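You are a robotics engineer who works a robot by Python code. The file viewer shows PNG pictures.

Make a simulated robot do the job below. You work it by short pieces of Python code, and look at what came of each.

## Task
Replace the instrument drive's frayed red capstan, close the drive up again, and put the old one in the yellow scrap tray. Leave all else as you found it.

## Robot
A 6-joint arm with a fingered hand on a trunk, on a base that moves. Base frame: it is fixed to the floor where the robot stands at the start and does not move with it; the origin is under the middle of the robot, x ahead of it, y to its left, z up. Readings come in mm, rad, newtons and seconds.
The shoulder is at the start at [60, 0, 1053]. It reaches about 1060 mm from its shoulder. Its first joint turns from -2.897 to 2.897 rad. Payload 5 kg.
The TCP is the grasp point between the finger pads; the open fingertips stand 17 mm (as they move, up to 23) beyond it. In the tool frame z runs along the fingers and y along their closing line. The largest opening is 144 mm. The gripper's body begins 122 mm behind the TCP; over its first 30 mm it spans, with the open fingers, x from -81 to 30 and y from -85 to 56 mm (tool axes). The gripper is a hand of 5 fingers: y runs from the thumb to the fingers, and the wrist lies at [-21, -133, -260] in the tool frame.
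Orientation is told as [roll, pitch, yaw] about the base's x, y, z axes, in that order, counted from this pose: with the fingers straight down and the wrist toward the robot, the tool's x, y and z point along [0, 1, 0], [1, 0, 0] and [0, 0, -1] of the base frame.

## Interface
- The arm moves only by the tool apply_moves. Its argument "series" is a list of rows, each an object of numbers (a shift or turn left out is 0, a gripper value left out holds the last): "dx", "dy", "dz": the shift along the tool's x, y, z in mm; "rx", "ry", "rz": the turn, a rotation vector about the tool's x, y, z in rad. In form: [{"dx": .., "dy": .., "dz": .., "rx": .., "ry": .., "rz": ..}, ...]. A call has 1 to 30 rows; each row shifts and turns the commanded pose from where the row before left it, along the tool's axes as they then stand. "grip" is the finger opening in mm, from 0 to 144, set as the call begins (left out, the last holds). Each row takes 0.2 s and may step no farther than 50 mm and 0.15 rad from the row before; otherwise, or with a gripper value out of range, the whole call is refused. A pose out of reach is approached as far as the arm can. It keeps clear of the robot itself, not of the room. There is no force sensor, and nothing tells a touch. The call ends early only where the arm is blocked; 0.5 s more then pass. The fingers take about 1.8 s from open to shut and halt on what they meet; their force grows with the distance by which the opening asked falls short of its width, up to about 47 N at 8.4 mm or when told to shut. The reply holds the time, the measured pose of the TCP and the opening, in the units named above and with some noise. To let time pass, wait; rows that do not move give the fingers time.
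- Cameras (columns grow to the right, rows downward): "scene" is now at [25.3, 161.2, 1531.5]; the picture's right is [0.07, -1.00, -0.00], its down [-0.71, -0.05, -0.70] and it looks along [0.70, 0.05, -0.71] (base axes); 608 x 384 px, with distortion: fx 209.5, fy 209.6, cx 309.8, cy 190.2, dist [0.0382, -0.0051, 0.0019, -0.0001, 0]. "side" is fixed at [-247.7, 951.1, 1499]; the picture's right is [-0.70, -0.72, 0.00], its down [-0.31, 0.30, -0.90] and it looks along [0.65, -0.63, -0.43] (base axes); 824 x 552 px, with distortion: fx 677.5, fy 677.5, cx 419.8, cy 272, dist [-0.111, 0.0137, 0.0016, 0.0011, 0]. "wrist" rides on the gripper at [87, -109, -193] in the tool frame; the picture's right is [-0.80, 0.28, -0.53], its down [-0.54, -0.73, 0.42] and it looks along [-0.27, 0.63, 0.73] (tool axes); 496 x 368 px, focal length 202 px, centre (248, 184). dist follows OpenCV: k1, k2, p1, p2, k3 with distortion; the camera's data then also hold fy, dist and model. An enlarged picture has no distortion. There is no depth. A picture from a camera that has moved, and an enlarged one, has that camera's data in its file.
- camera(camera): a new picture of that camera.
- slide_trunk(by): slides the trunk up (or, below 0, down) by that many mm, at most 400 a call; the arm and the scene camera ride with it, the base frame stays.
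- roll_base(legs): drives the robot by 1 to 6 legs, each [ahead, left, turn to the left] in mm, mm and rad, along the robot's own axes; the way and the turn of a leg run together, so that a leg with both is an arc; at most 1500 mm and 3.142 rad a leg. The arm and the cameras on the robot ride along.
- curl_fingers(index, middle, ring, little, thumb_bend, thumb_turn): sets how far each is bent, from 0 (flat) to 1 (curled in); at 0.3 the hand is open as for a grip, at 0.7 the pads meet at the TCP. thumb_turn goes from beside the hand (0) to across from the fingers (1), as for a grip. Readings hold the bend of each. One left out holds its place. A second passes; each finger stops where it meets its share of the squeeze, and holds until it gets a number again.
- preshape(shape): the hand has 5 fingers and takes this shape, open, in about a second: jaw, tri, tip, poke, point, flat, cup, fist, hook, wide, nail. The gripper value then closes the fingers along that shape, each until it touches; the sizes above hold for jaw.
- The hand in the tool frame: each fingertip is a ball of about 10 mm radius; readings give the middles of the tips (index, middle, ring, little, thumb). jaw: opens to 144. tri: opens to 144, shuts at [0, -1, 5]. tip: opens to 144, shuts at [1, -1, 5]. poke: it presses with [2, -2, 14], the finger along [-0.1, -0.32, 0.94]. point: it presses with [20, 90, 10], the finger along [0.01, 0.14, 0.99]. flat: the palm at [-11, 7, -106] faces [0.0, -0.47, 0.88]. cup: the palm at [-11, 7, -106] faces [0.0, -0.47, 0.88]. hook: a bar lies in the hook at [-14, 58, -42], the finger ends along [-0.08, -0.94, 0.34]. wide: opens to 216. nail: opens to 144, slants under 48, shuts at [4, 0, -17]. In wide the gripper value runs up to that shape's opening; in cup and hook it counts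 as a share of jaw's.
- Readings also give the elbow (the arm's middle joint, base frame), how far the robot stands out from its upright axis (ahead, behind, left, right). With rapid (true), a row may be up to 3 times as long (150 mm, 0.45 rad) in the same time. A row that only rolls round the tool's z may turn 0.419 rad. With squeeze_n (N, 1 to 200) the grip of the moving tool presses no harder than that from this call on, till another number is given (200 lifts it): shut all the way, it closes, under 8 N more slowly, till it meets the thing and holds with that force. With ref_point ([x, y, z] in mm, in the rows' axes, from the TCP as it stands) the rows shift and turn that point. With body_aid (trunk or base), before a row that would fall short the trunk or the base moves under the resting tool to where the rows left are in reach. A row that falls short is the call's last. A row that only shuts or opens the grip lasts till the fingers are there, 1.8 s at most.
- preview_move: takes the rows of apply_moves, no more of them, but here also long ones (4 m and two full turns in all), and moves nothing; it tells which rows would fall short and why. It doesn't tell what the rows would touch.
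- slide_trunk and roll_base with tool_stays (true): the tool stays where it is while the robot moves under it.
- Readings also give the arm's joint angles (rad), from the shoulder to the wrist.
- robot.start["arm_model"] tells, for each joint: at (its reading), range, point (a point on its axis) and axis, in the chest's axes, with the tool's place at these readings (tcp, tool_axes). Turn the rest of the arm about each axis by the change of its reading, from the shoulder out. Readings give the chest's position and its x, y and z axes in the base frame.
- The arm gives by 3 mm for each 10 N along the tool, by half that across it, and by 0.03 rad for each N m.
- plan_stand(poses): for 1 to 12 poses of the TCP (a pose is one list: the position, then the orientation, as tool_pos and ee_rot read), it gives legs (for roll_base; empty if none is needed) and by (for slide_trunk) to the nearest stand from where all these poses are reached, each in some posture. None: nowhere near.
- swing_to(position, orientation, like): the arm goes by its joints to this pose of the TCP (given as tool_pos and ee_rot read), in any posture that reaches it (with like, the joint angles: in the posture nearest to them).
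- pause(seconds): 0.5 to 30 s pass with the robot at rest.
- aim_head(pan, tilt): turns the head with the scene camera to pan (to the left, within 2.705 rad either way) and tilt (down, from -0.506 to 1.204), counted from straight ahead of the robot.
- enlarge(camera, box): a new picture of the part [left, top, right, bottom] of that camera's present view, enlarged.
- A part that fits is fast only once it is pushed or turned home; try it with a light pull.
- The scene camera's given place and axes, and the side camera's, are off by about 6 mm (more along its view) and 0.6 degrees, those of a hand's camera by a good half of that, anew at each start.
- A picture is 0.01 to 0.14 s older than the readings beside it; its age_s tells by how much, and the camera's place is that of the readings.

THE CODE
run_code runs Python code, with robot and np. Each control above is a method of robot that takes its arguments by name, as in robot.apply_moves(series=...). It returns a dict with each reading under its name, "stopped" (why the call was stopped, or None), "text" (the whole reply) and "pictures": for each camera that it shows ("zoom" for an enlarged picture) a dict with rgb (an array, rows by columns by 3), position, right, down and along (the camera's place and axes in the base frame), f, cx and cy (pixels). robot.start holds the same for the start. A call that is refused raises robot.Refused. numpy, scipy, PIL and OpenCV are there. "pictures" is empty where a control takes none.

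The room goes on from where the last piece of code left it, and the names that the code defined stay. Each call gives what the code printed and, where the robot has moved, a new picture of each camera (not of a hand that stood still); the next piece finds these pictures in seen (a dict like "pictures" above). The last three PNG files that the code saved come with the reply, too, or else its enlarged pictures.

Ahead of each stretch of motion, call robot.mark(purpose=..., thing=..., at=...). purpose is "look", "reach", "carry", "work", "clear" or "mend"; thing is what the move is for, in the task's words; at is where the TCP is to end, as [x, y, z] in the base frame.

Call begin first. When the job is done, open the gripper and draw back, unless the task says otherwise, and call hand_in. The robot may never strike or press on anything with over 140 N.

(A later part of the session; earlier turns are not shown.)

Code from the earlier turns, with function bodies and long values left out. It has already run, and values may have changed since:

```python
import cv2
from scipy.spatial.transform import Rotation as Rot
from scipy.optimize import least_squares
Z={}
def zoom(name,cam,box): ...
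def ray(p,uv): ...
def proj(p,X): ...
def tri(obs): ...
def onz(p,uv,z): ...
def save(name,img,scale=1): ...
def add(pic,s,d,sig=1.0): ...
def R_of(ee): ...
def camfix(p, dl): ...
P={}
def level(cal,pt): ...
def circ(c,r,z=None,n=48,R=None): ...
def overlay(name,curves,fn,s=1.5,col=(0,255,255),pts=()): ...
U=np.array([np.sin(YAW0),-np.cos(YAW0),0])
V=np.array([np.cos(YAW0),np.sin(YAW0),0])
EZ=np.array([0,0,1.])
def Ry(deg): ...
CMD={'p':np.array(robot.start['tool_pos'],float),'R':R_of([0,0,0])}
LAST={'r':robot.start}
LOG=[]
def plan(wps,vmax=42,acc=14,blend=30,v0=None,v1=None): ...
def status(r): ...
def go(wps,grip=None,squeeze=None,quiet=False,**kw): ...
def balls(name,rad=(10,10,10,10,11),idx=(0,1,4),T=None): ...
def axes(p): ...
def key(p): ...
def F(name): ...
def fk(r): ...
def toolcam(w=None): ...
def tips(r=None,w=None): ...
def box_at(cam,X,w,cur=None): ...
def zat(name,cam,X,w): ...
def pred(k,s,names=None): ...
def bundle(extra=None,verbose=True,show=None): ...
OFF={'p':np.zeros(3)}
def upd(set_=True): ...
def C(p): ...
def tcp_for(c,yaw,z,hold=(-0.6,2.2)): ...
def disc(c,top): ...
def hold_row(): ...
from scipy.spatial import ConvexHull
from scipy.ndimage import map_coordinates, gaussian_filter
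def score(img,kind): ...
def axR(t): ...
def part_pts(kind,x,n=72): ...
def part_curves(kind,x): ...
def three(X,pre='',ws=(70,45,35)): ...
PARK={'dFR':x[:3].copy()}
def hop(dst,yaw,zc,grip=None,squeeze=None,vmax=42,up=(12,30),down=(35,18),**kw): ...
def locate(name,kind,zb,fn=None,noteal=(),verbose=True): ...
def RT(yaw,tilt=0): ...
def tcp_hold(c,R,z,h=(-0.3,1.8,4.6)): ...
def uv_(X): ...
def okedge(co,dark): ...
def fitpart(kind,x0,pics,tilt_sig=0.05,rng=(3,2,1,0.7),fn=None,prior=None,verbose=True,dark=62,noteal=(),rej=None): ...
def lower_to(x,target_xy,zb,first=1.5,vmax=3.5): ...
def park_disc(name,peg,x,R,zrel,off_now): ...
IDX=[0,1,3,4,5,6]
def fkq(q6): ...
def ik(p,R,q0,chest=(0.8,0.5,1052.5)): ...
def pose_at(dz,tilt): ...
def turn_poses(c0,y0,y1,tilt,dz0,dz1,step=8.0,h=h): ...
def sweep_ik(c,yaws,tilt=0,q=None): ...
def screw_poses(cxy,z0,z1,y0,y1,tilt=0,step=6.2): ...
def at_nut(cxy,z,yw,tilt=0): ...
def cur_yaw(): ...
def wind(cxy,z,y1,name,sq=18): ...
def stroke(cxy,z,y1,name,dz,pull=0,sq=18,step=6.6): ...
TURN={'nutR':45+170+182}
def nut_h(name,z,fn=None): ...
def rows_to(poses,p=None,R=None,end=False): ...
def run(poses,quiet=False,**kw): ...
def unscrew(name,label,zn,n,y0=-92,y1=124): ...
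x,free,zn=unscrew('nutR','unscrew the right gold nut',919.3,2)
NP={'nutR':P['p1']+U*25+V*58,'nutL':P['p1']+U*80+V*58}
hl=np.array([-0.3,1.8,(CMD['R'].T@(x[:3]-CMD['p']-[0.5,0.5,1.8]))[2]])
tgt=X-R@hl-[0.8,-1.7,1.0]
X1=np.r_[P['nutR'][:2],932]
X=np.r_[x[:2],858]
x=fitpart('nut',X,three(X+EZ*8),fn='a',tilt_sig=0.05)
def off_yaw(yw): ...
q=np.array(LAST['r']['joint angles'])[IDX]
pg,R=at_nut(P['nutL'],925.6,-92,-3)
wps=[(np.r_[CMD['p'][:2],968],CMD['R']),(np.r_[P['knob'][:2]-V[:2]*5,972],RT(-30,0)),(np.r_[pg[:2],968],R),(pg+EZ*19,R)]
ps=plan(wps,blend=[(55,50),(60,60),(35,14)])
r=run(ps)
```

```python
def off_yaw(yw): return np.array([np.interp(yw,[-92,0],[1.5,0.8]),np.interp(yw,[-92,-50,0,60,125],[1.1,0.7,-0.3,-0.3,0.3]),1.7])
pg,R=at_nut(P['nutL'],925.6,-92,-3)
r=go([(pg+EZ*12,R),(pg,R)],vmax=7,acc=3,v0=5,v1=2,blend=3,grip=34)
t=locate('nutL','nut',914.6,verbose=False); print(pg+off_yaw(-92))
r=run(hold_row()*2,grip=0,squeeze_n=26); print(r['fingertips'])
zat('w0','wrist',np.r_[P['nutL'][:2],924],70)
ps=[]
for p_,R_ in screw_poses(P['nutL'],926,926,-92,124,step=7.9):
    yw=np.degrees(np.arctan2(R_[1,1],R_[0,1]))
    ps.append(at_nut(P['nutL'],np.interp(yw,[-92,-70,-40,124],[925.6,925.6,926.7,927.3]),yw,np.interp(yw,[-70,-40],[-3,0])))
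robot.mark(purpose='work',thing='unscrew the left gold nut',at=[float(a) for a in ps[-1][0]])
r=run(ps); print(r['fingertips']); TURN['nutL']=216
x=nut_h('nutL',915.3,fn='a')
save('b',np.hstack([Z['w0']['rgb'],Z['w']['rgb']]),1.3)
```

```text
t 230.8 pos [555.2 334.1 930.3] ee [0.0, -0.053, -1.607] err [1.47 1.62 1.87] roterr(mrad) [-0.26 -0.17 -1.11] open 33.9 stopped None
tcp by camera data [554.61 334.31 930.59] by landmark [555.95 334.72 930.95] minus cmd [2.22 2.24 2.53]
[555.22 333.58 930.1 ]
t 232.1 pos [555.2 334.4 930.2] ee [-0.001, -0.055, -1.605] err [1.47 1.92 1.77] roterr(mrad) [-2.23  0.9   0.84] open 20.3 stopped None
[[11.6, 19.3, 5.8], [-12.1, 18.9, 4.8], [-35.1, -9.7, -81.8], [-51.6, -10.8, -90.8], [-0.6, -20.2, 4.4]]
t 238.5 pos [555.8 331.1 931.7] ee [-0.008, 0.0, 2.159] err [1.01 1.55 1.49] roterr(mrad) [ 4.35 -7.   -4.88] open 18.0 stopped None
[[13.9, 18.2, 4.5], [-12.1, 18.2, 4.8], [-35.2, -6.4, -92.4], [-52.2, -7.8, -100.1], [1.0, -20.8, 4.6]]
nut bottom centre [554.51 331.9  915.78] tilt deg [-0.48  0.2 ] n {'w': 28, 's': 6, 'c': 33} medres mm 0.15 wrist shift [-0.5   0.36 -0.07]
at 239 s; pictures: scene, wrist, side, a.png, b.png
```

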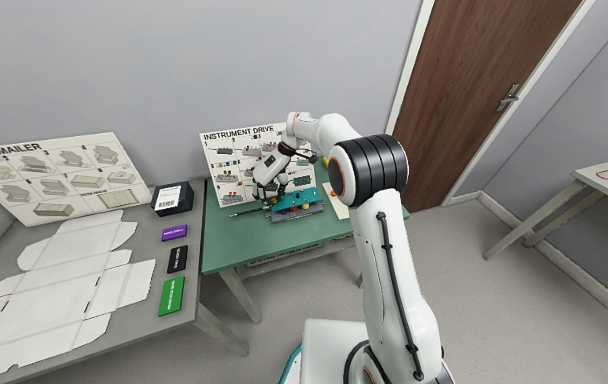

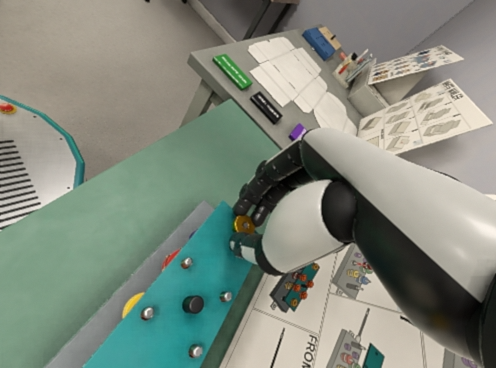

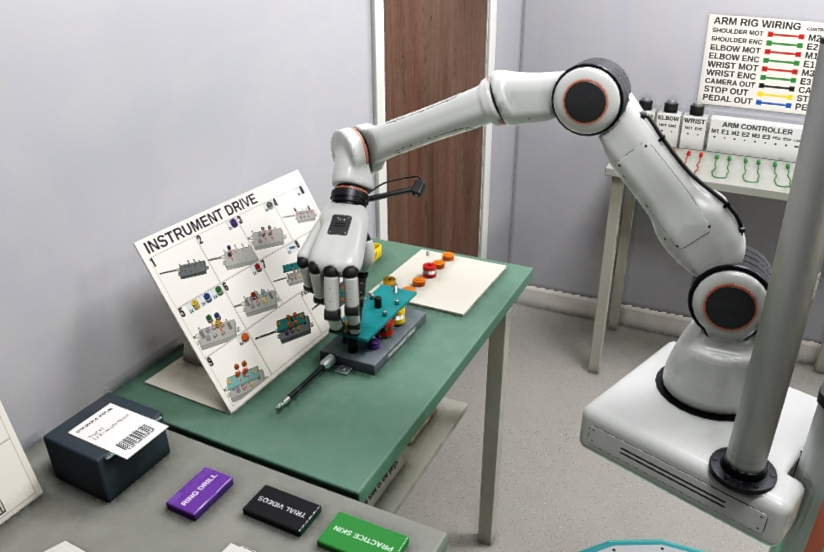

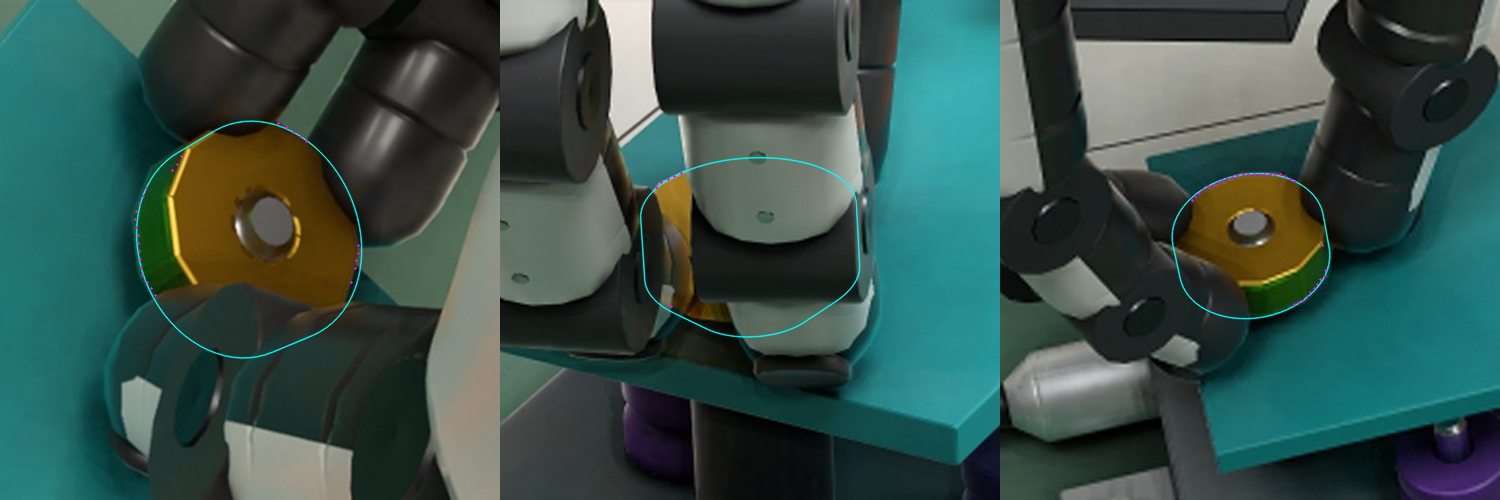

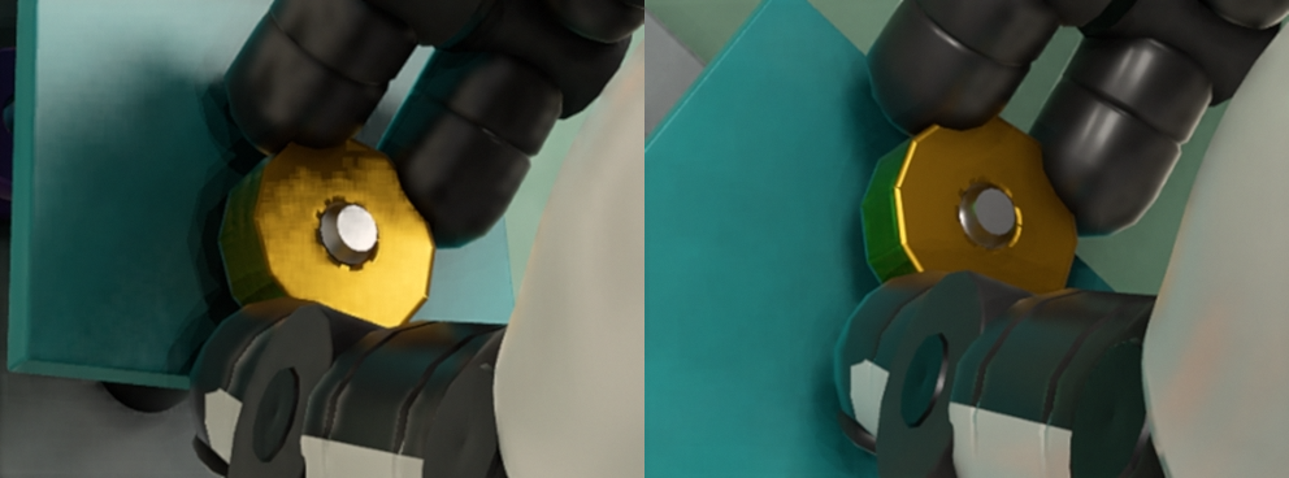

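```python
def off_yaw(yw): return np.array([np.interp(yw,[-92,0],[1.6,0.9]),np.interp(yw,[-92,-50,0,60,125],[1.8,1.4,0.5,0.5,1.2]),1.7])
def unscrew(name,label,zn,n,y0=-92,y1=124,pull=0):
    for k in range(n):
        z=max(927.0,zn+10.0)
        wind(P[name],z,y0,label)
        r=stroke(P[name],z,y1,label,(y1-y0)/360*1.25,pull=pull,step=7.9); TURN[name]=TURN.get(name,0)+y1-y0
        zn=zn+(y1-y0)/360*1.25
        x=nut_h(name,zn+(1.2 if pull else 0.2),fn='abc'[k%3]); e=r['tool_pos'][2]-CMD['p'][2]
        print('turned',TURN[name],'above thread height',x[2]-zn,'z err',e)
        if abs(x[2]-zn)>1.1 or not 12<r['opening']<24: return x,True,zn
    return x,False,zn
x,free,zn=unscrew('nutL','unscrew the left gold nut',915.6,5); print(free,zn)
```

```text
t 246.1 pos [553.9 334.  931.7] ee [-0.004, -0.005, -1.609] err [0.29 2.47 1.79] roterr(mrad) [-4.95  3.83 -2.89] open 37.2 stopped None
t 248.3 pos [553.8 333.9 931.3] ee [-0.006, -0.007, -1.603] err [0.19 2.37 1.39] roterr(mrad) [-6.9   5.88  3.1 ] open 20.6 stopped None
[[12.1, 18.7, 4.7], [-12.1, 19.8, 5.2], [-36.0, -8.8, -91.0], [-52.5, -9.2, -99.4], [0.4, -19.7, 4.8]]
t 254.7 pos [556.4 329.7 933.2] ee [-0.007, -0.002, 2.159] err [1.71 0.97 2.59] roterr(mrad) [ 5.46 -5.05 -4.89] open 18.6 stopped None
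[[12.8, 19.9, 4.6], [-12.1, 19.8, 5.2], [-35.4, -6.9, -92.9], [-51.7, -8.0, -99.9], [0.6, -19.8, 4.2]]
nut bottom centre [554.91 332.08 916.15] tilt deg [-0.55  0.26] n {'w': 25, 's': 5, 'c': 36} medres mm 0.16 wrist shift [ 0.38  0.42 -0.1 ]
turned 432 above thread height -0.1963362507342481 z err 2.588240999756408
t 262.5 pos [555.1 333.4 932. ] ee [0.0, 0.001, -1.609] err [1.51 1.91 2.09] roterr(mrad) [ 0.9  -0.39 -2.88] open 36.6 stopped None
t 264.0 pos [555.3 333.1 931.7] ee [0.0, -0.001, -1.608] err [1.71 1.61 1.79] roterr(mrad) [-1.1  -0.32 -1.88] open 20.5 stopped None
[[13.5, 17.8, 4.9], [-12.8, 18.1, 4.7], [-34.9, -10.9, -82.2], [-51.4, -11.1, -91.3], [0.4, -21.6, 4.4]]
t 270.4 pos [555.7 330.8 931.8] ee [-0.003, 0.001, 2.161] err [0.94 2.12 1.19] roterr(mrad) [ 0.74 -3.4  -2.88] open 18.2 stopped None
[[13.2, 17.6, 5.1], [-13.0, 17.3, 6.3], [-35.4, -6.0, -92.4], [-52.4, -8.2, -100.6], [-1.1, -20.6, 4.1]]
nut bottom centre [554.61 332.03 917.16] tilt deg [-0.53  0.26] n {'w': 18, 's': 9, 'c': 35} medres mm 0.14 wrist shift [0.47 0.6  0.21]
turned 648 above thread height 0.06432606834732724 z err 1.1882688241663573
t 278.1 pos [554.3 332.8 932.5] ee [-0.003, -0.005, -1.611] err [0.66 1.26 2.49] roterr(mrad) [-4.99  2.83 -4.89] open 35.6 stopped None
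t 279.4 pos [554.3 332.5 932.2] ee [-0.003, -0.005, -1.607] err [0.66 0.96 2.19] roterr(mrad) [-4.99  2.82 -0.89] open 19.4 stopped None
[[12.6, 18.4, 6.7], [-12.1, 19.5, 5.4], [-34.7, -9.1, -79.5], [-52.0, -11.0, -89.5], [-0.4, -22.6, 4.1]]
t 285.7 pos [556.  330.6 931.8] ee [-0.009, -0.001, 2.159] err [1.33 1.87 1.09] roterr(mrad) [ 5.74 -7.27 -4.89] open 20.3 stopped None
[[13.7, 17.2, 4.8], [-12.5, 17.5, 5.2], [-35.8, -6.2, -93.1], [-53.4, -8.2, -100.0], [0.0, -20.1, 2.9]]
nut bottom centre [555.01 331.88 917.43] tilt deg [-0.47  0.28] n {'w': 25, 's': 8, 'c': 33} medres mm 0.15 wrist shift [ 0.71  0.02 -0.41]
turned 864 above thread height -0.4190196858596664 z err 1.0882330918763046
t 293.4 pos [553.6 331.8 932.2] ee [0.003, -0.003, -1.609] err [-0.01  0.22  1.49] roterr(mrad) [-3.21 -3.24 -2.88] open 36.4 stopped None
t 295.3 pos [553.4 332.  932.2] ee [-0.001, -0.001, -1.608] err [-0.21  0.42  1.49] roterr(mrad) [-1.07  0.68 -1.88] open 13.6 stopped None
[[13.7, 17.3, 6.4], [-11.3, 18.0, 5.1], [-35.0, -8.7, -88.8], [-50.4, -10.4, -97.0], [-0.9, -22.5, 5.5]]
t 301.9 pos [555.4 332.1 933.9] ee [-0.002, -0.005, 2.163] err [0.71 3.44 2.39] roterr(mrad) [ 5.16  0.78 -0.89] open 14.6 stopped None
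[[12.9, 17.0, 5.8], [-13.0, 19.9, 5.8], [-36.5, -5.8, -92.9], [-50.9, -8.2, -99.1], [-0.3, -19.9, 4.0]]
nut bottom centre [554.7 332.1 918.5] tilt deg [-0.59  0.23] n {'w': 26, 's': 7, 'c': 38} medres mm 0.15 wrist shift [-0.11  0.68  0.08]
turned 1080 above thread height -0.10448397540346832 z err 2.3882455885146783
t 309.6 pos [555.8 332.5 933.5] ee [-0.007, -0.001, -1.607] err [2.17 0.98 1.99] roterr(mrad) [-0.85  6.68 -0.88] open 34.4 stopped None
t 311.3 pos [555.1 332.6 933. ] ee [-0.004, -0.003, -1.605] err [1.47 1.08 1.49] roterr(mrad) [-2.96  3.75  1.11] open 17.0 stopped None
[[13.5, 18.1, 6.1], [-12.6, 18.6, 5.7], [-35.9, -8.5, -87.6], [-51.1, -10.7, -96.3], [0.7, -20.4, 4.0]]
t 317.9 pos [555.7 330.1 934.5] ee [-0.007, -0.004, 2.164] err [0.96 1.44 2.29] roterr(mrad) [ 7.13 -3.92  0.1 ] open 15.8 stopped None
[[13.5, 18.1, 6.1], [-13.5, 19.3, 6.4], [-35.2, -6.1, -93.0], [-51.7, -8.1, -100.1], [-0.3, -19.9, 3.2]]
nut bottom centre [554.77 332.01 919.24] tilt deg [-0.61  0.31] n {'w': 29, 's': 9, 'c': 34} medres mm 0.15 wrist shift [ 0.03  0.55 -0.15]
turned 1296 above thread height -0.1134906321735798 z err 2.2882625992892827
False 919.35
at 318 s; pictures: scene, wrist, side, c.png, a.png, b.png
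```

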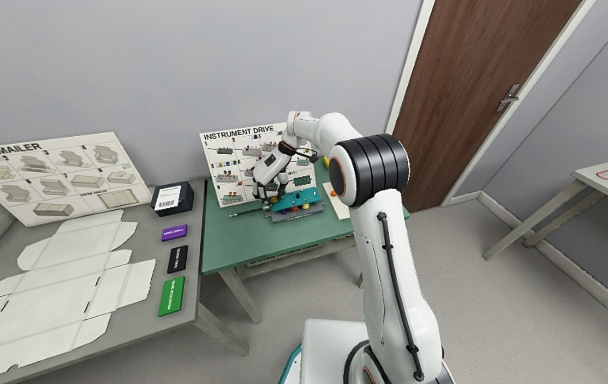

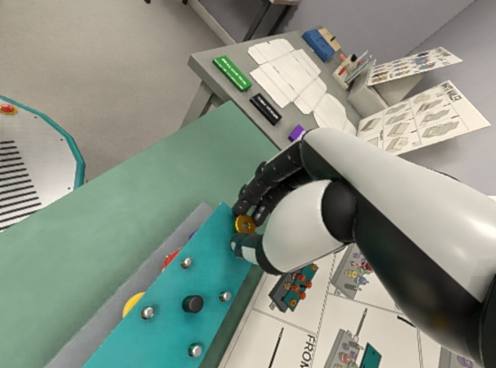

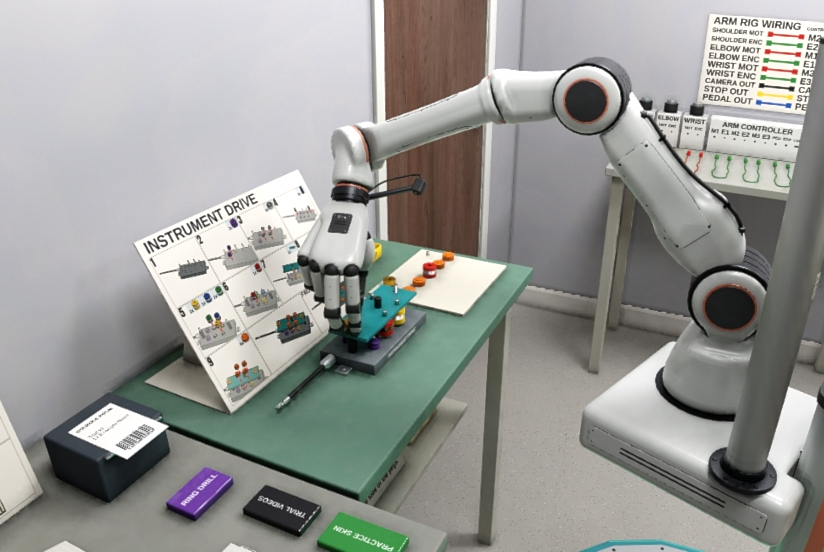

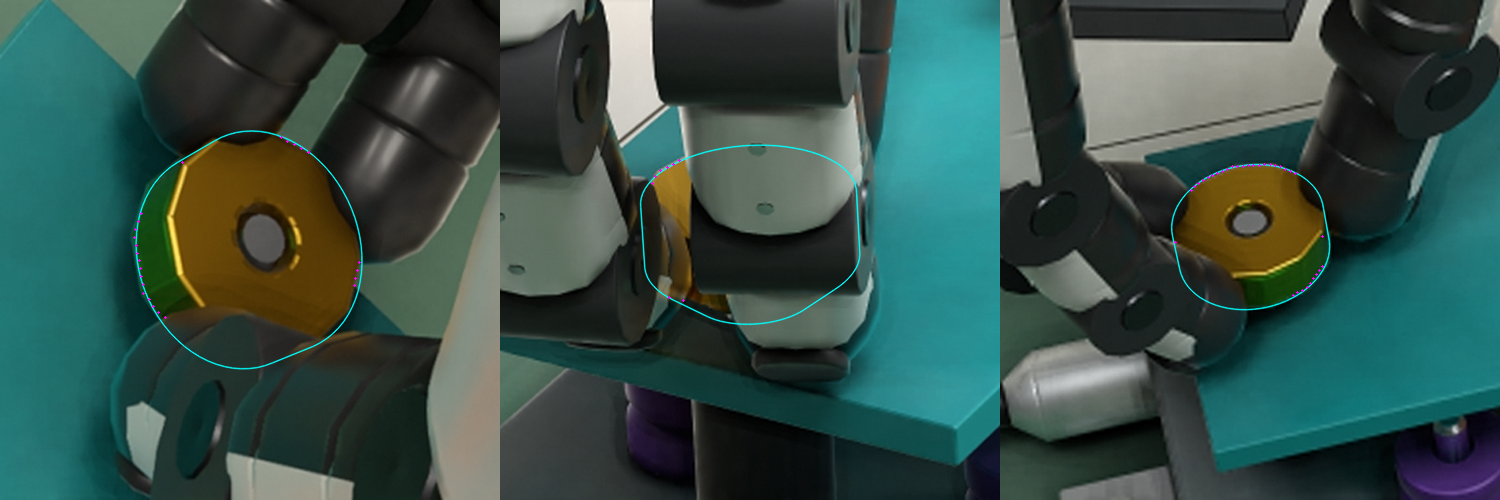

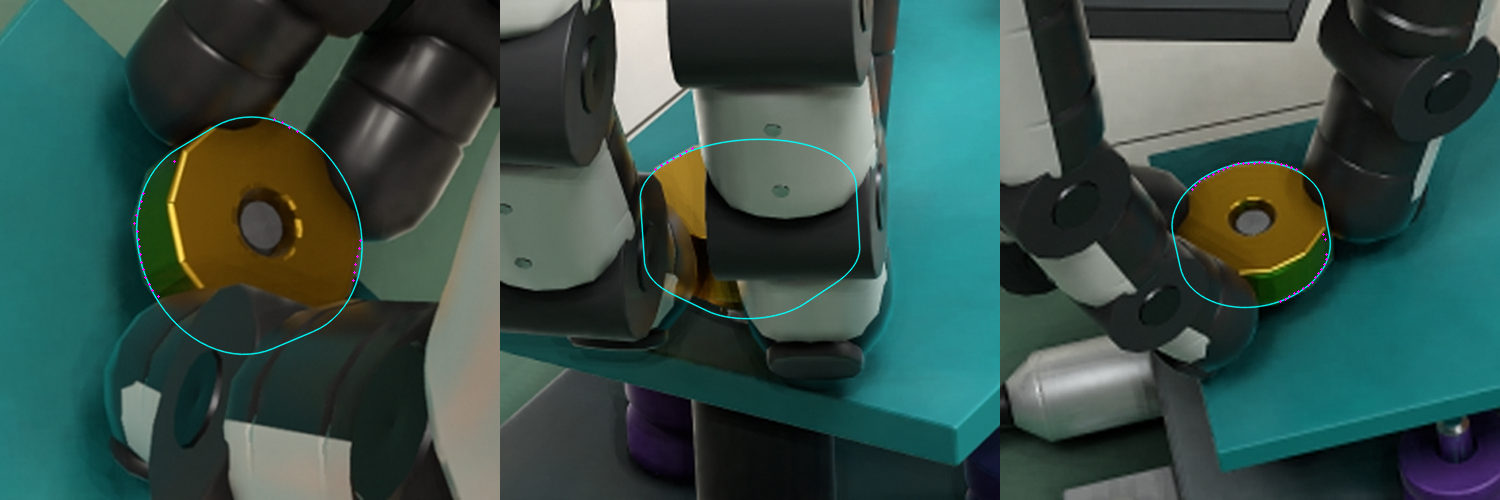

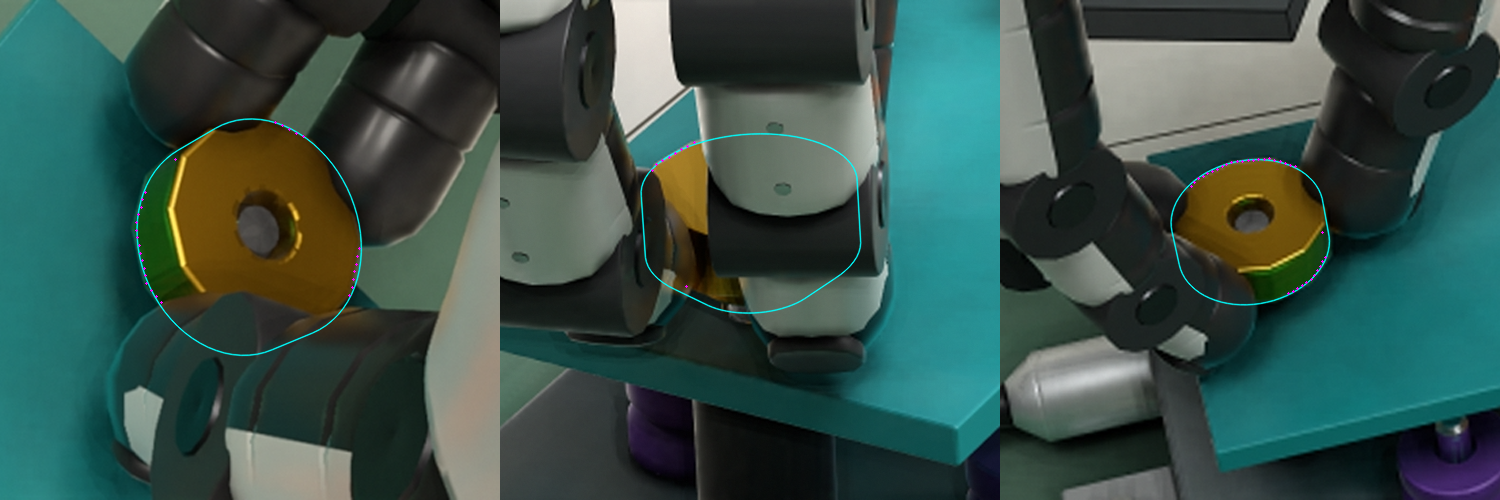

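```python
x,free,zn=unscrew('nutL','unscrew the left gold nut',919.3,1,pull=3.0); print(free,zn)
```

```text
t 325.5 pos [554.9 333.9 935.7] ee [0.0, -0.004, -1.61] err [1.28 2.33 3.49] roterr(mrad) [-4.1  -0.2  -3.88] open 36.9 stopped None
t 327.4 pos [554.8 334.4 935.2] ee [-0.002, -0.004, -1.605] err [1.18 2.83 2.99] roterr(mrad) [-4.03  1.79  1.12] open 19.3 stopped None
[[12.5, 19.7, 4.8], [-13.1, 19.5, 4.6], [-34.3, -9.2, -88.5], [-51.5, -9.8, -96.9], [0.6, -20.6, 4.9]]
t 331.1 pos [552.9 331.9 934.3] ee [-0.007, 0.002, 0.413] err [0.71 1.25 1.69] roterr(mrad) [-7.32 -1.33  1.13] open 18.7 stopped None
t 334.5 pos [556.  330.9 938.2] ee [-0.003, -0.002, 2.165] err [1.27 2.17 2.29] roterr(mrad) [ 3.23 -1.72  1.12] open 17.9 stopped None
[[12.7, 19.4, 5.9], [-11.6, 20.3, 5.2], [-35.8, -6.4, -92.8], [-52.2, -8.1, -99.4], [-1.6, -18.7, 4.3]]
nut bottom centre [554.56 331.27 923.06] tilt deg [-0.42  0.54] n {'w': 21, 's': 13, 'c': 38} medres mm 0.17 wrist shift [ 0.45 -0.02 -0.2 ]
turned 1512 above thread height 3.011218174005762 z err 2.2882533667309417
True 920.05
at 335 s; pictures: scene, wrist, side, a.png
```

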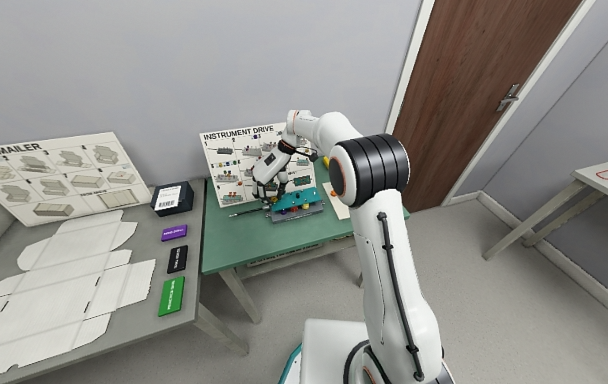

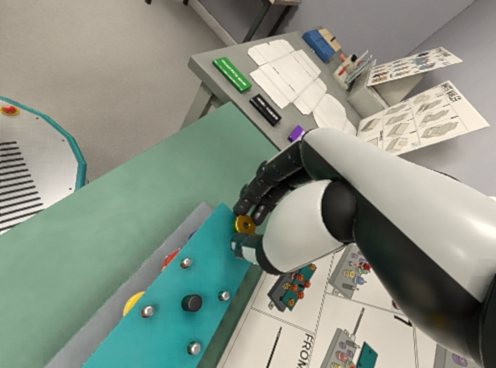

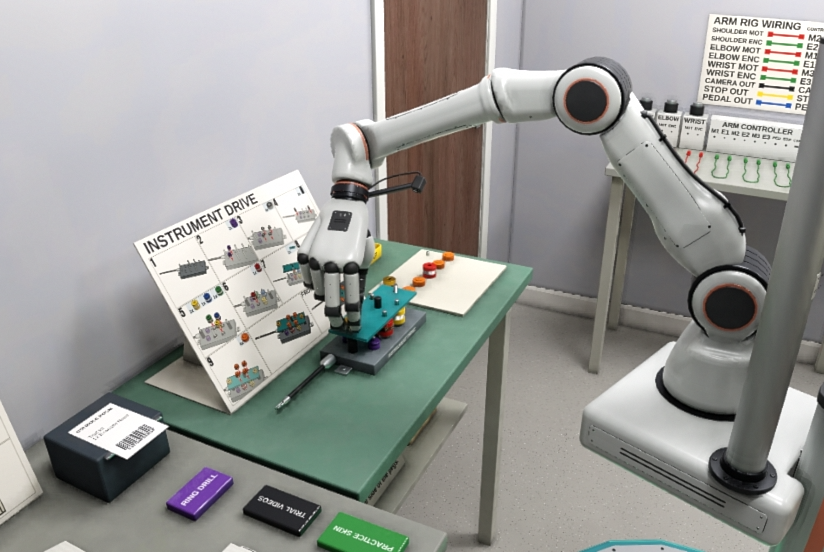

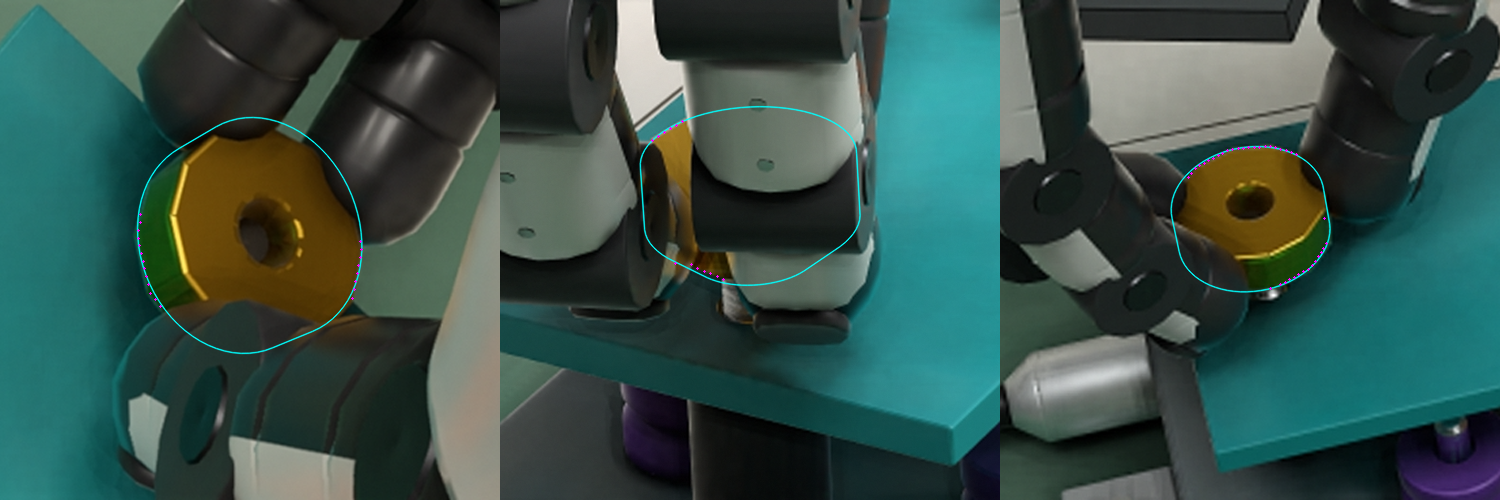

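```python
offn=np.array([1.0,1.5,2.2]); hl=CMD['R'].T@(x[:3]-CMD['p']-offn); print(hl); hl[:2]=[-0.3,1.8]
R=RT(36,0); X=np.r_[NP['nutL'][:2],865]; tgt=X-R@hl-[1.0,1.0,1.0]
robot.mark(purpose='carry',thing='left gold nut to the mat',at=[float(a) for a in tgt-EZ*4])
r=go([(CMD['p']+EZ*10,CMD['R'])],vmax=4,acc=1.5,v0=2.5,v1=4); print(r['fingertips'])
X1=np.r_[P['nutL'][:2],933]
x=fitpart('nut',X1,three(X1+EZ*2),tilt_sig=0.02)
assert abs(x[2]-933)<2
r=hop(tgt,R,966,up=(10,25),down=(55,45),vmax=42,acc=11); print(r['fingertips'])
x=fitpart('nut',X,three(X+EZ*8),fn='b',tilt_sig=0.03)
assert abs(x[2]-865)<2.5
r=go([(CMD['p']-EZ*(x[2]-860.2),CMD['R'])],vmax=2.5,acc=1,v0=2.5,v1=2)
robot.mark(purpose='clear',thing='left gold nut on the mat',at=[float(a) for a in CMD['p']])
r=run(hold_row(),grip=34)
X=np.r_[x[:2],859]
x=fitpart('nut',X,three(X+EZ*8),fn='a',tilt_sig=0.05); PARK['nutL']=x[:3].copy()
zoom('sd_p','side',[322,272,428,350]); zoom('sc_p','scene',[262,182,328,224])
save('b',Z['sd_p']['rgb'],1.5); save('c',Z['sc_p']['rgb'],2)
```

```text
[ 0.39  1.51 15.05]
t 335.6 pos [556.7 329.8 949.6] ee [-0.001, -0.002, 2.163] err [1.97 1.07 3.69] roterr(mrad) [ 2.11 -0.06 -0.88] open 17.9 stopped None
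[[12.7, 19.4, 5.9], [-11.6, 20.3, 5.2], [-35.8, -6.4, -92.8], [-52.2, -8.1, -99.4], [-1.6, -18.7, 4.3]]
nut bottom centre [553.68 330.34 933.8 ] tilt deg [-3.17  1.92] n {'w': 28, 's': 10, 'c': 37} medres mm 0.12 wrist shift [ 0.75  0.23 -0.18]
t 340.2 pos [746.   39.1 880.5] ee [-0.002, 0.001, 0.629] err [0.53 2.13 1.49] roterr(mrad) [-2.31 -0.72  1.12] open 18.8 stopped None
[[12.3, 18.4, 4.8], [-13.0, 18.7, 4.8], [-35.8, -6.4, -92.8], [-52.2, -8.1, -99.4], [0.3, -20.0, 4.5]]
nut bottom centre [747.59  38.63 865.97] tilt deg [1.35 1.58] n {'w': 29, 's': 32, 'c': 8} medres mm 0.08 wrist shift [-0.17  0.52 -0.43]
t 341.3 pos [747.5  38.1 875.7] ee [-0.002, 0.002, 0.629] err [2.03 1.13 2.49] roterr(mrad) [-2.9   0.09  1.12] open 18.8 stopped None
t 342.8 pos [747.5  38.2 875.7] ee [-0.002, 0.002, 0.629] err [2.03 1.23 2.49] roterr(mrad) [-2.9   0.09  1.12] open 34.9 stopped None
nut bottom centre [747.75  37.27 858.9 ] tilt deg [0.42 1.82] n {'w': 55, 's': 55, 'c': 31} medres mm 0.13 wrist shift [ 0.52  0.53 -0.03]
at 343 s; pictures: scene, wrist, side, a.png, b.png, c.png
```

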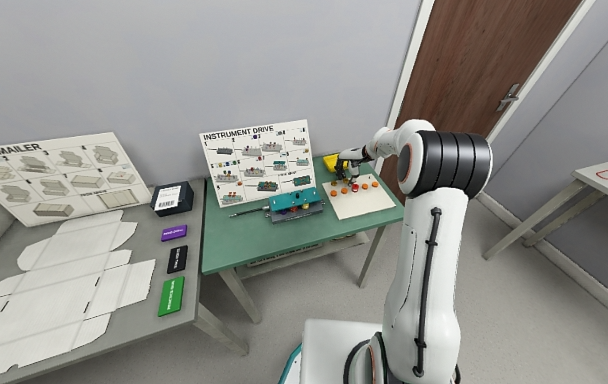

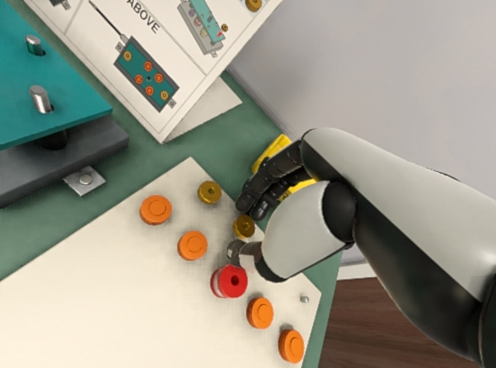

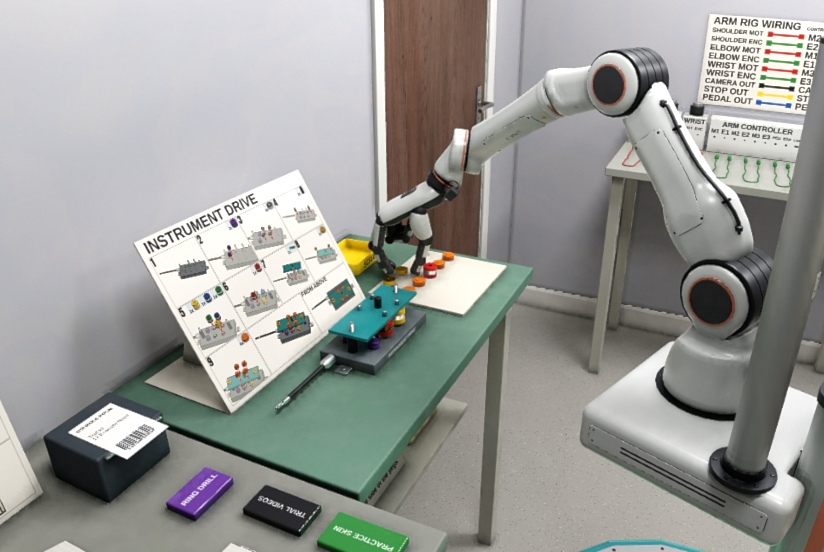

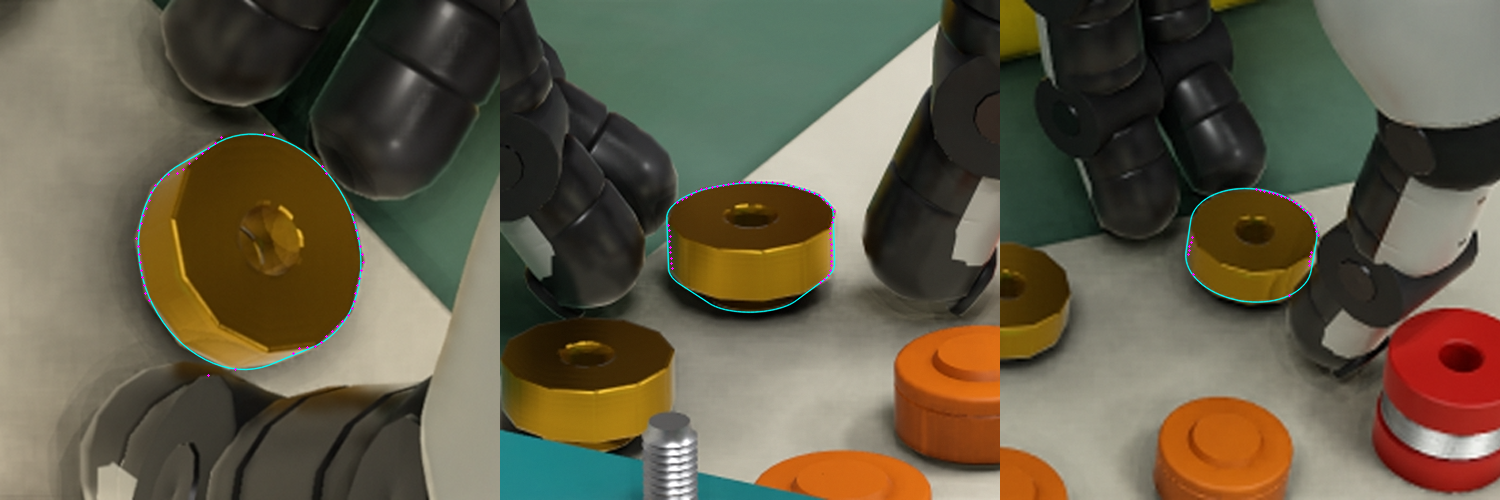

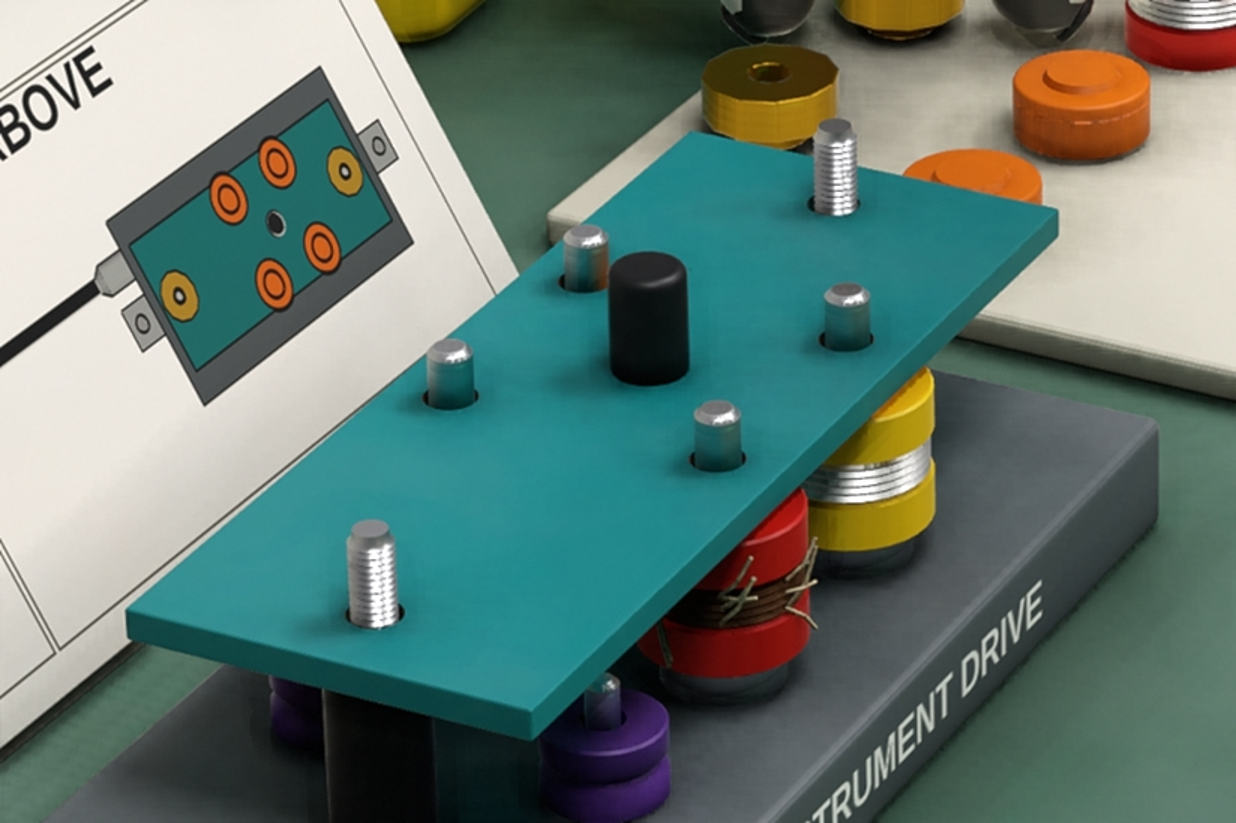

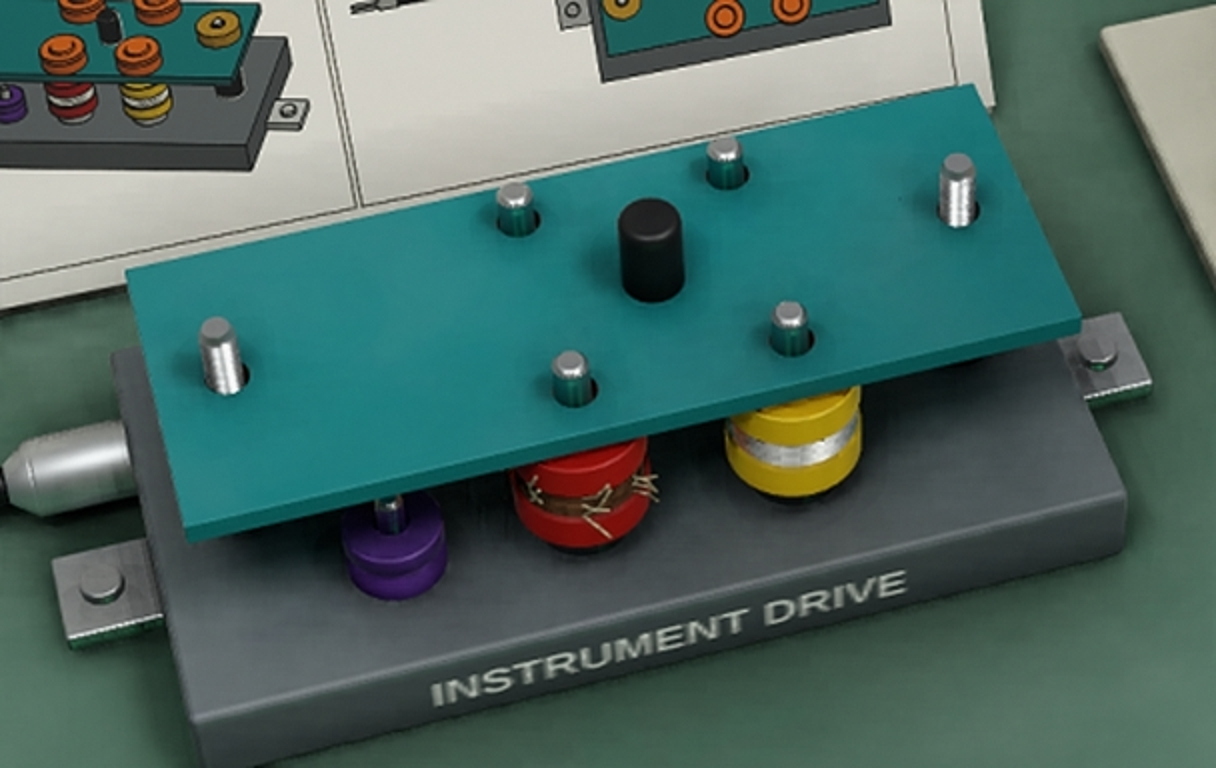

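```python
A=dict(postL=((370,528),(215,327)),postR=((835,125),(958,163)),pinFL=((450,347),(513,191)),pinFR=((586,232),(724,147)),pinNL=((717,408),(569,361)),pinNR=((847,291),(789,311)),knob2=((648,265),(649,218)),
       cFL=((127,610),(126,270)),cFR=((691,131),(972,84)),cNR=((1058,209),(1081,319)),cNL=((531,712),(186,529)))
Q={}
for k,(a,b) in A.items():
    Q[k],e=tri([(F('sd_p'),np.array(a)/1.5),(F('sc_p'),np.array(b)/2)]); print(k,Q[k],e,uv_(Q[k])[0][:2])
# plate model: frame at the knob axis, on the plate's top face
PL=dict(u0=-109.9,u1=85.5,v0=-37.7,v1=37.7,t=5.0)
B0=np.stack([U,V,EZ],1)
def plate_R(x): return Rot.from_rotvec(x[3:6]).as_matrix()@B0
def plate_pts(x,PL=PL):
    c=np.array([[u,v,z] for u in(PL['u0'],PL['u1']) for v in(PL['v0'],PL['v1']) for z in(0,-PL['t'])]); return x[:3]+c@plate_R(x).T
def fitplate(x0,pics,rng=(4,2,1,0.7),fn=None,verbose=True,dims=False):
    x=np.r_[x0,0,0,0][:6].astype(float); xs=x.copy(); D={}
    for k in pics:
        f=gaussian_filter(Z[k]['rgb'].astype(float),(0.6,0.6,0)); D[k]=(F(k),np.clip((np.minimum(f[...,1],f[...,2]*1.1)-1.55*f[...,0])/(f[...,1]+15)*2.2,0,1),f)
    PLx=dict(PL)
    for rg in rng:
        E=[]
        for k in pics:
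            p,sc,f=D[k]; X=plate_pts(x,PLx); uv=proj(p,X); hv=ConvexHull(uv).vertices; mmpx=np.dot(x[:3]-p['position'],p['along'])/p['f']
            for a,b in zip(hv,np.roll(hv,-1)):
                L=np.linalg.norm(X[a]-X[b])
                if L<20: continue
                d=uv[b]-uv[a]; n=np.array([d[1],-d[0]]); n/=np.linalg.norm(n)
                if n@(uv[a]-uv.mean(0))<0: n=-n
                m=max(2.2,0.6/mmpx); o=np.arange(-rg/mmpx-m,rg/mmpx+m,0.25); km=int(m*4); pts=[]
                for t in np.linspace(0.04,0.96,int(L/4)):
                    qi=proj(p,X[a]+(X[b]-X[a])*t)[0]; c=qi+o[:,None]*n-0.5
                    if (c<0).any() or (c>[sc.shape[1]-1,sc.shape[0]-1]).any(): continue
                    v=map_coordinates(sc,[c[:,1],c[:,0]],order=1); st=v[:-2*km]-v[2*km:]; j=np.argmax(st)
                    if st[j]<0.4 or v[j]<0.55 or v[j+2*km]>0.35: continue
                    good=np.where(st>0.9*st[j])[0]; j=int(np.median(good[np.abs(good-j)<2*km]))
                    col=np.stack([map_coordinates(f[...,a_],[c[:,1],c[:,0]],order=1) for a_ in range(3)],1); ci,co=col[j],col[j+2*km]
                    if co.max()<45: continue
                    w=np.array([1.5,1,1]); al=((col[j:j+2*km+1]-co)*w)@((ci-co)*w)/np.sum(((ci-co)*w)**2)
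                    pts.append(qi+np.interp(j+np.clip(al,0,1).sum()-0.5,np.arange(len(o)),o)*n)
                if len(pts)>2: E.append((k,p,a,b,np.array(pts),mmpx))
        multi=len({e[0] for e in E})>1
        def res(z):
            out=[]; pl=dict(zip(('u0','u1','v0','v1','t'),np.array([PL[k] for k in('u0','u1','v0','v1','t')])+z[12:17]*dims)); X=plate_pts(z[:6],pl)
            for k,p,a,b,pts,mmpx in E:
                if p['cam']=='wrist' and multi: p=camfix(p,z[6:12])
                uv=proj(p,X[[a,b]]); d=uv[1]-uv[0]; n=np.array([d[1],-d[0]])/np.linalg.norm(d); out.append((pts-uv[0])@n*mmpx/0.25)
            e=np.concatenate(out); e=np.sign(e)*1.5*np.sqrt(np.log1p((e/1.5)**2))
            return np.r_[e,(z[:6]-xs)/(np.array([.05,.05,.05,1,1,1]) if dims else np.array([20,20,20,.2,.2,.2])),z[6:12]/np.array([.4,.4,.4,.001,.001,.001]),z[12:17]/2]
        so=least_squares(res,np.r_[x,np.zeros(11)],x_scale=[1,1,1,.01,.01,.01,1,1,1,.003,.003,.003,1,1,1,1,1]); x=so.x[:6]
        PLx=dict(zip(('u0','u1','v0','v1','t'),np.array([PL[k] for k in('u0','u1','v0','v1','t')])+so.x[12:17]*dims))
    if dims: PL.update(PLx); print(PL)
    if verbose: print('plate',x[:3],'rot about u,v,z deg',np.degrees(B0.T@x[3:]),'n',{k:[len(e[4]) for e in E if e[0]==k] for k in pics},'medres',round(float(np.median(np.abs(so.fun[:-17]))*0.25),2))
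    if fn:
        ims=[]
        for k in pics:
            p=D[k][0]
            if p['cam']=='wrist' and multi: p=camfix(p,so.x[6:12])
            im=p['rgb'].copy(); s_=440/im.shape[0]; im=cv2.resize(im,None,fx=s_,fy=s_,interpolation=cv2.INTER_CUBIC)
            uv=proj(p,plate_pts(x))*s_-0.5; cv2.polylines(im,[np.round(uv[ConvexHull(uv).vertices]*16).astype(np.int32)],True,(255,255,0),1,cv2.LINE_AA,4)
            for e in E:
                if e[0]==k:
                    for q in e[4]*s_-0.5: cv2.circle(im,tuple(int(round(a)) for a in q),1,(255,0,255),-1)
            ims.append(im)
        save(fn,np.hstack(ims))
    return x
xp=fitplate(np.r_[Q['knob2'][:2],914.3],['sd_p','sc_p'],dims=True)
xp=fitplate(xp,['sd_p','sc_p'],fn='a'); PLATE_HOME=xp.copy()
OFF['p']=np.array([1.0,0.9,2.0])
R=RT(20.4,0); g=tcp_hold(Q['knob2'],R,928.0,h=(-0.2,3.2,4.6))
robot.mark(purpose='reach',thing='knob of the teal top plate',at=[float(a) for a in g])
r=hop(C(g+EZ*20),R,970,up=(55,40),down=(35,14)); print(r['fingertips'])
zat('w','wrist',Q['knob2'],90); overlay('w',balls('w')+[circ(Q['knob2'],7,914.3),circ(Q['knob2'],7,933)],'b',1.6)
print(toolcam()[0],g)
```

```text
postL [554.81 331.62 931.35] [0.1, 0.1] [-94.44  -0.19]
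postR [612.21 177.81 930.98] [0.1, 0.1] [69.73 -0.14]
pinFL [603.51 275.17 925.14] [0.1, 0.1] [-24.54  25.72]
pinFR [620.14 230.18 924.97] [0.2, 0.2] [23.43 25.58]
pinNL [554.85 257.1  925.28] [0.0, 0.0] [-24.6  -26.19]
pinNR [571.94 211.93 924.8 ] [0.1, 0.1] [ 23.7  -25.96]
knob2 [588.13 243.16 934.97] [0.1, 0.1] [0.08 0.12]
cFL [584.87 358.95 914.67] [0.0, 0.0] [-109.55   37.53]
cFR [653.76 176.34 914.53] [0.1, 0.1] [85.62 38.27]
cNR [583.16 149.69 914.4 ] [0.4, 0.4] [ 85.93 -37.19]
cNL [514.23 332.44 914.48] [0.2, 0.2] [-109.39  -37.93]
{'u0': np.float64(-109.69293452050692), 'u1': np.float64(86.09949008316427), 'v0': np.float64(-37.382990424626556), 'v1': np.float64(38.10696749603063), 't': np.float64(5.039932992973486)}
plate [588.13 243.16 914.31] rot about u,v,z deg [0.12 0.   0.19] n {'sd_p': [44, 14, 28, 7], 'sc_p': [44, 18, 16, 18]} medres 0.07
plate [588.11 243.16 914.32] rot about u,v,z deg [0.13 0.   0.2 ] n {'sd_p': [44, 14, 29, 7], 'sc_p': [44, 18, 16, 18]} medres 0.07
t 345.6 pos [585.3 242.3 951.6] ee [-0.002, 0.003, 0.357] err [1.29 0.98 1.01] roterr(mrad) [-3.02  1.76  1.12] open 35.1 stopped None
[[12.5, 27.6, 4.8], [-11.7, 26.6, 5.4], [-34.8, -9.5, -79.1], [-51.1, -11.4, -88.0], [-0.3, -28.0, 4.2]]
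[585.98 242.98 951.9 ] [585.06 242.23 932.6 ]
at 346 s; pictures: scene, wrist, side, a.png, b.png
```

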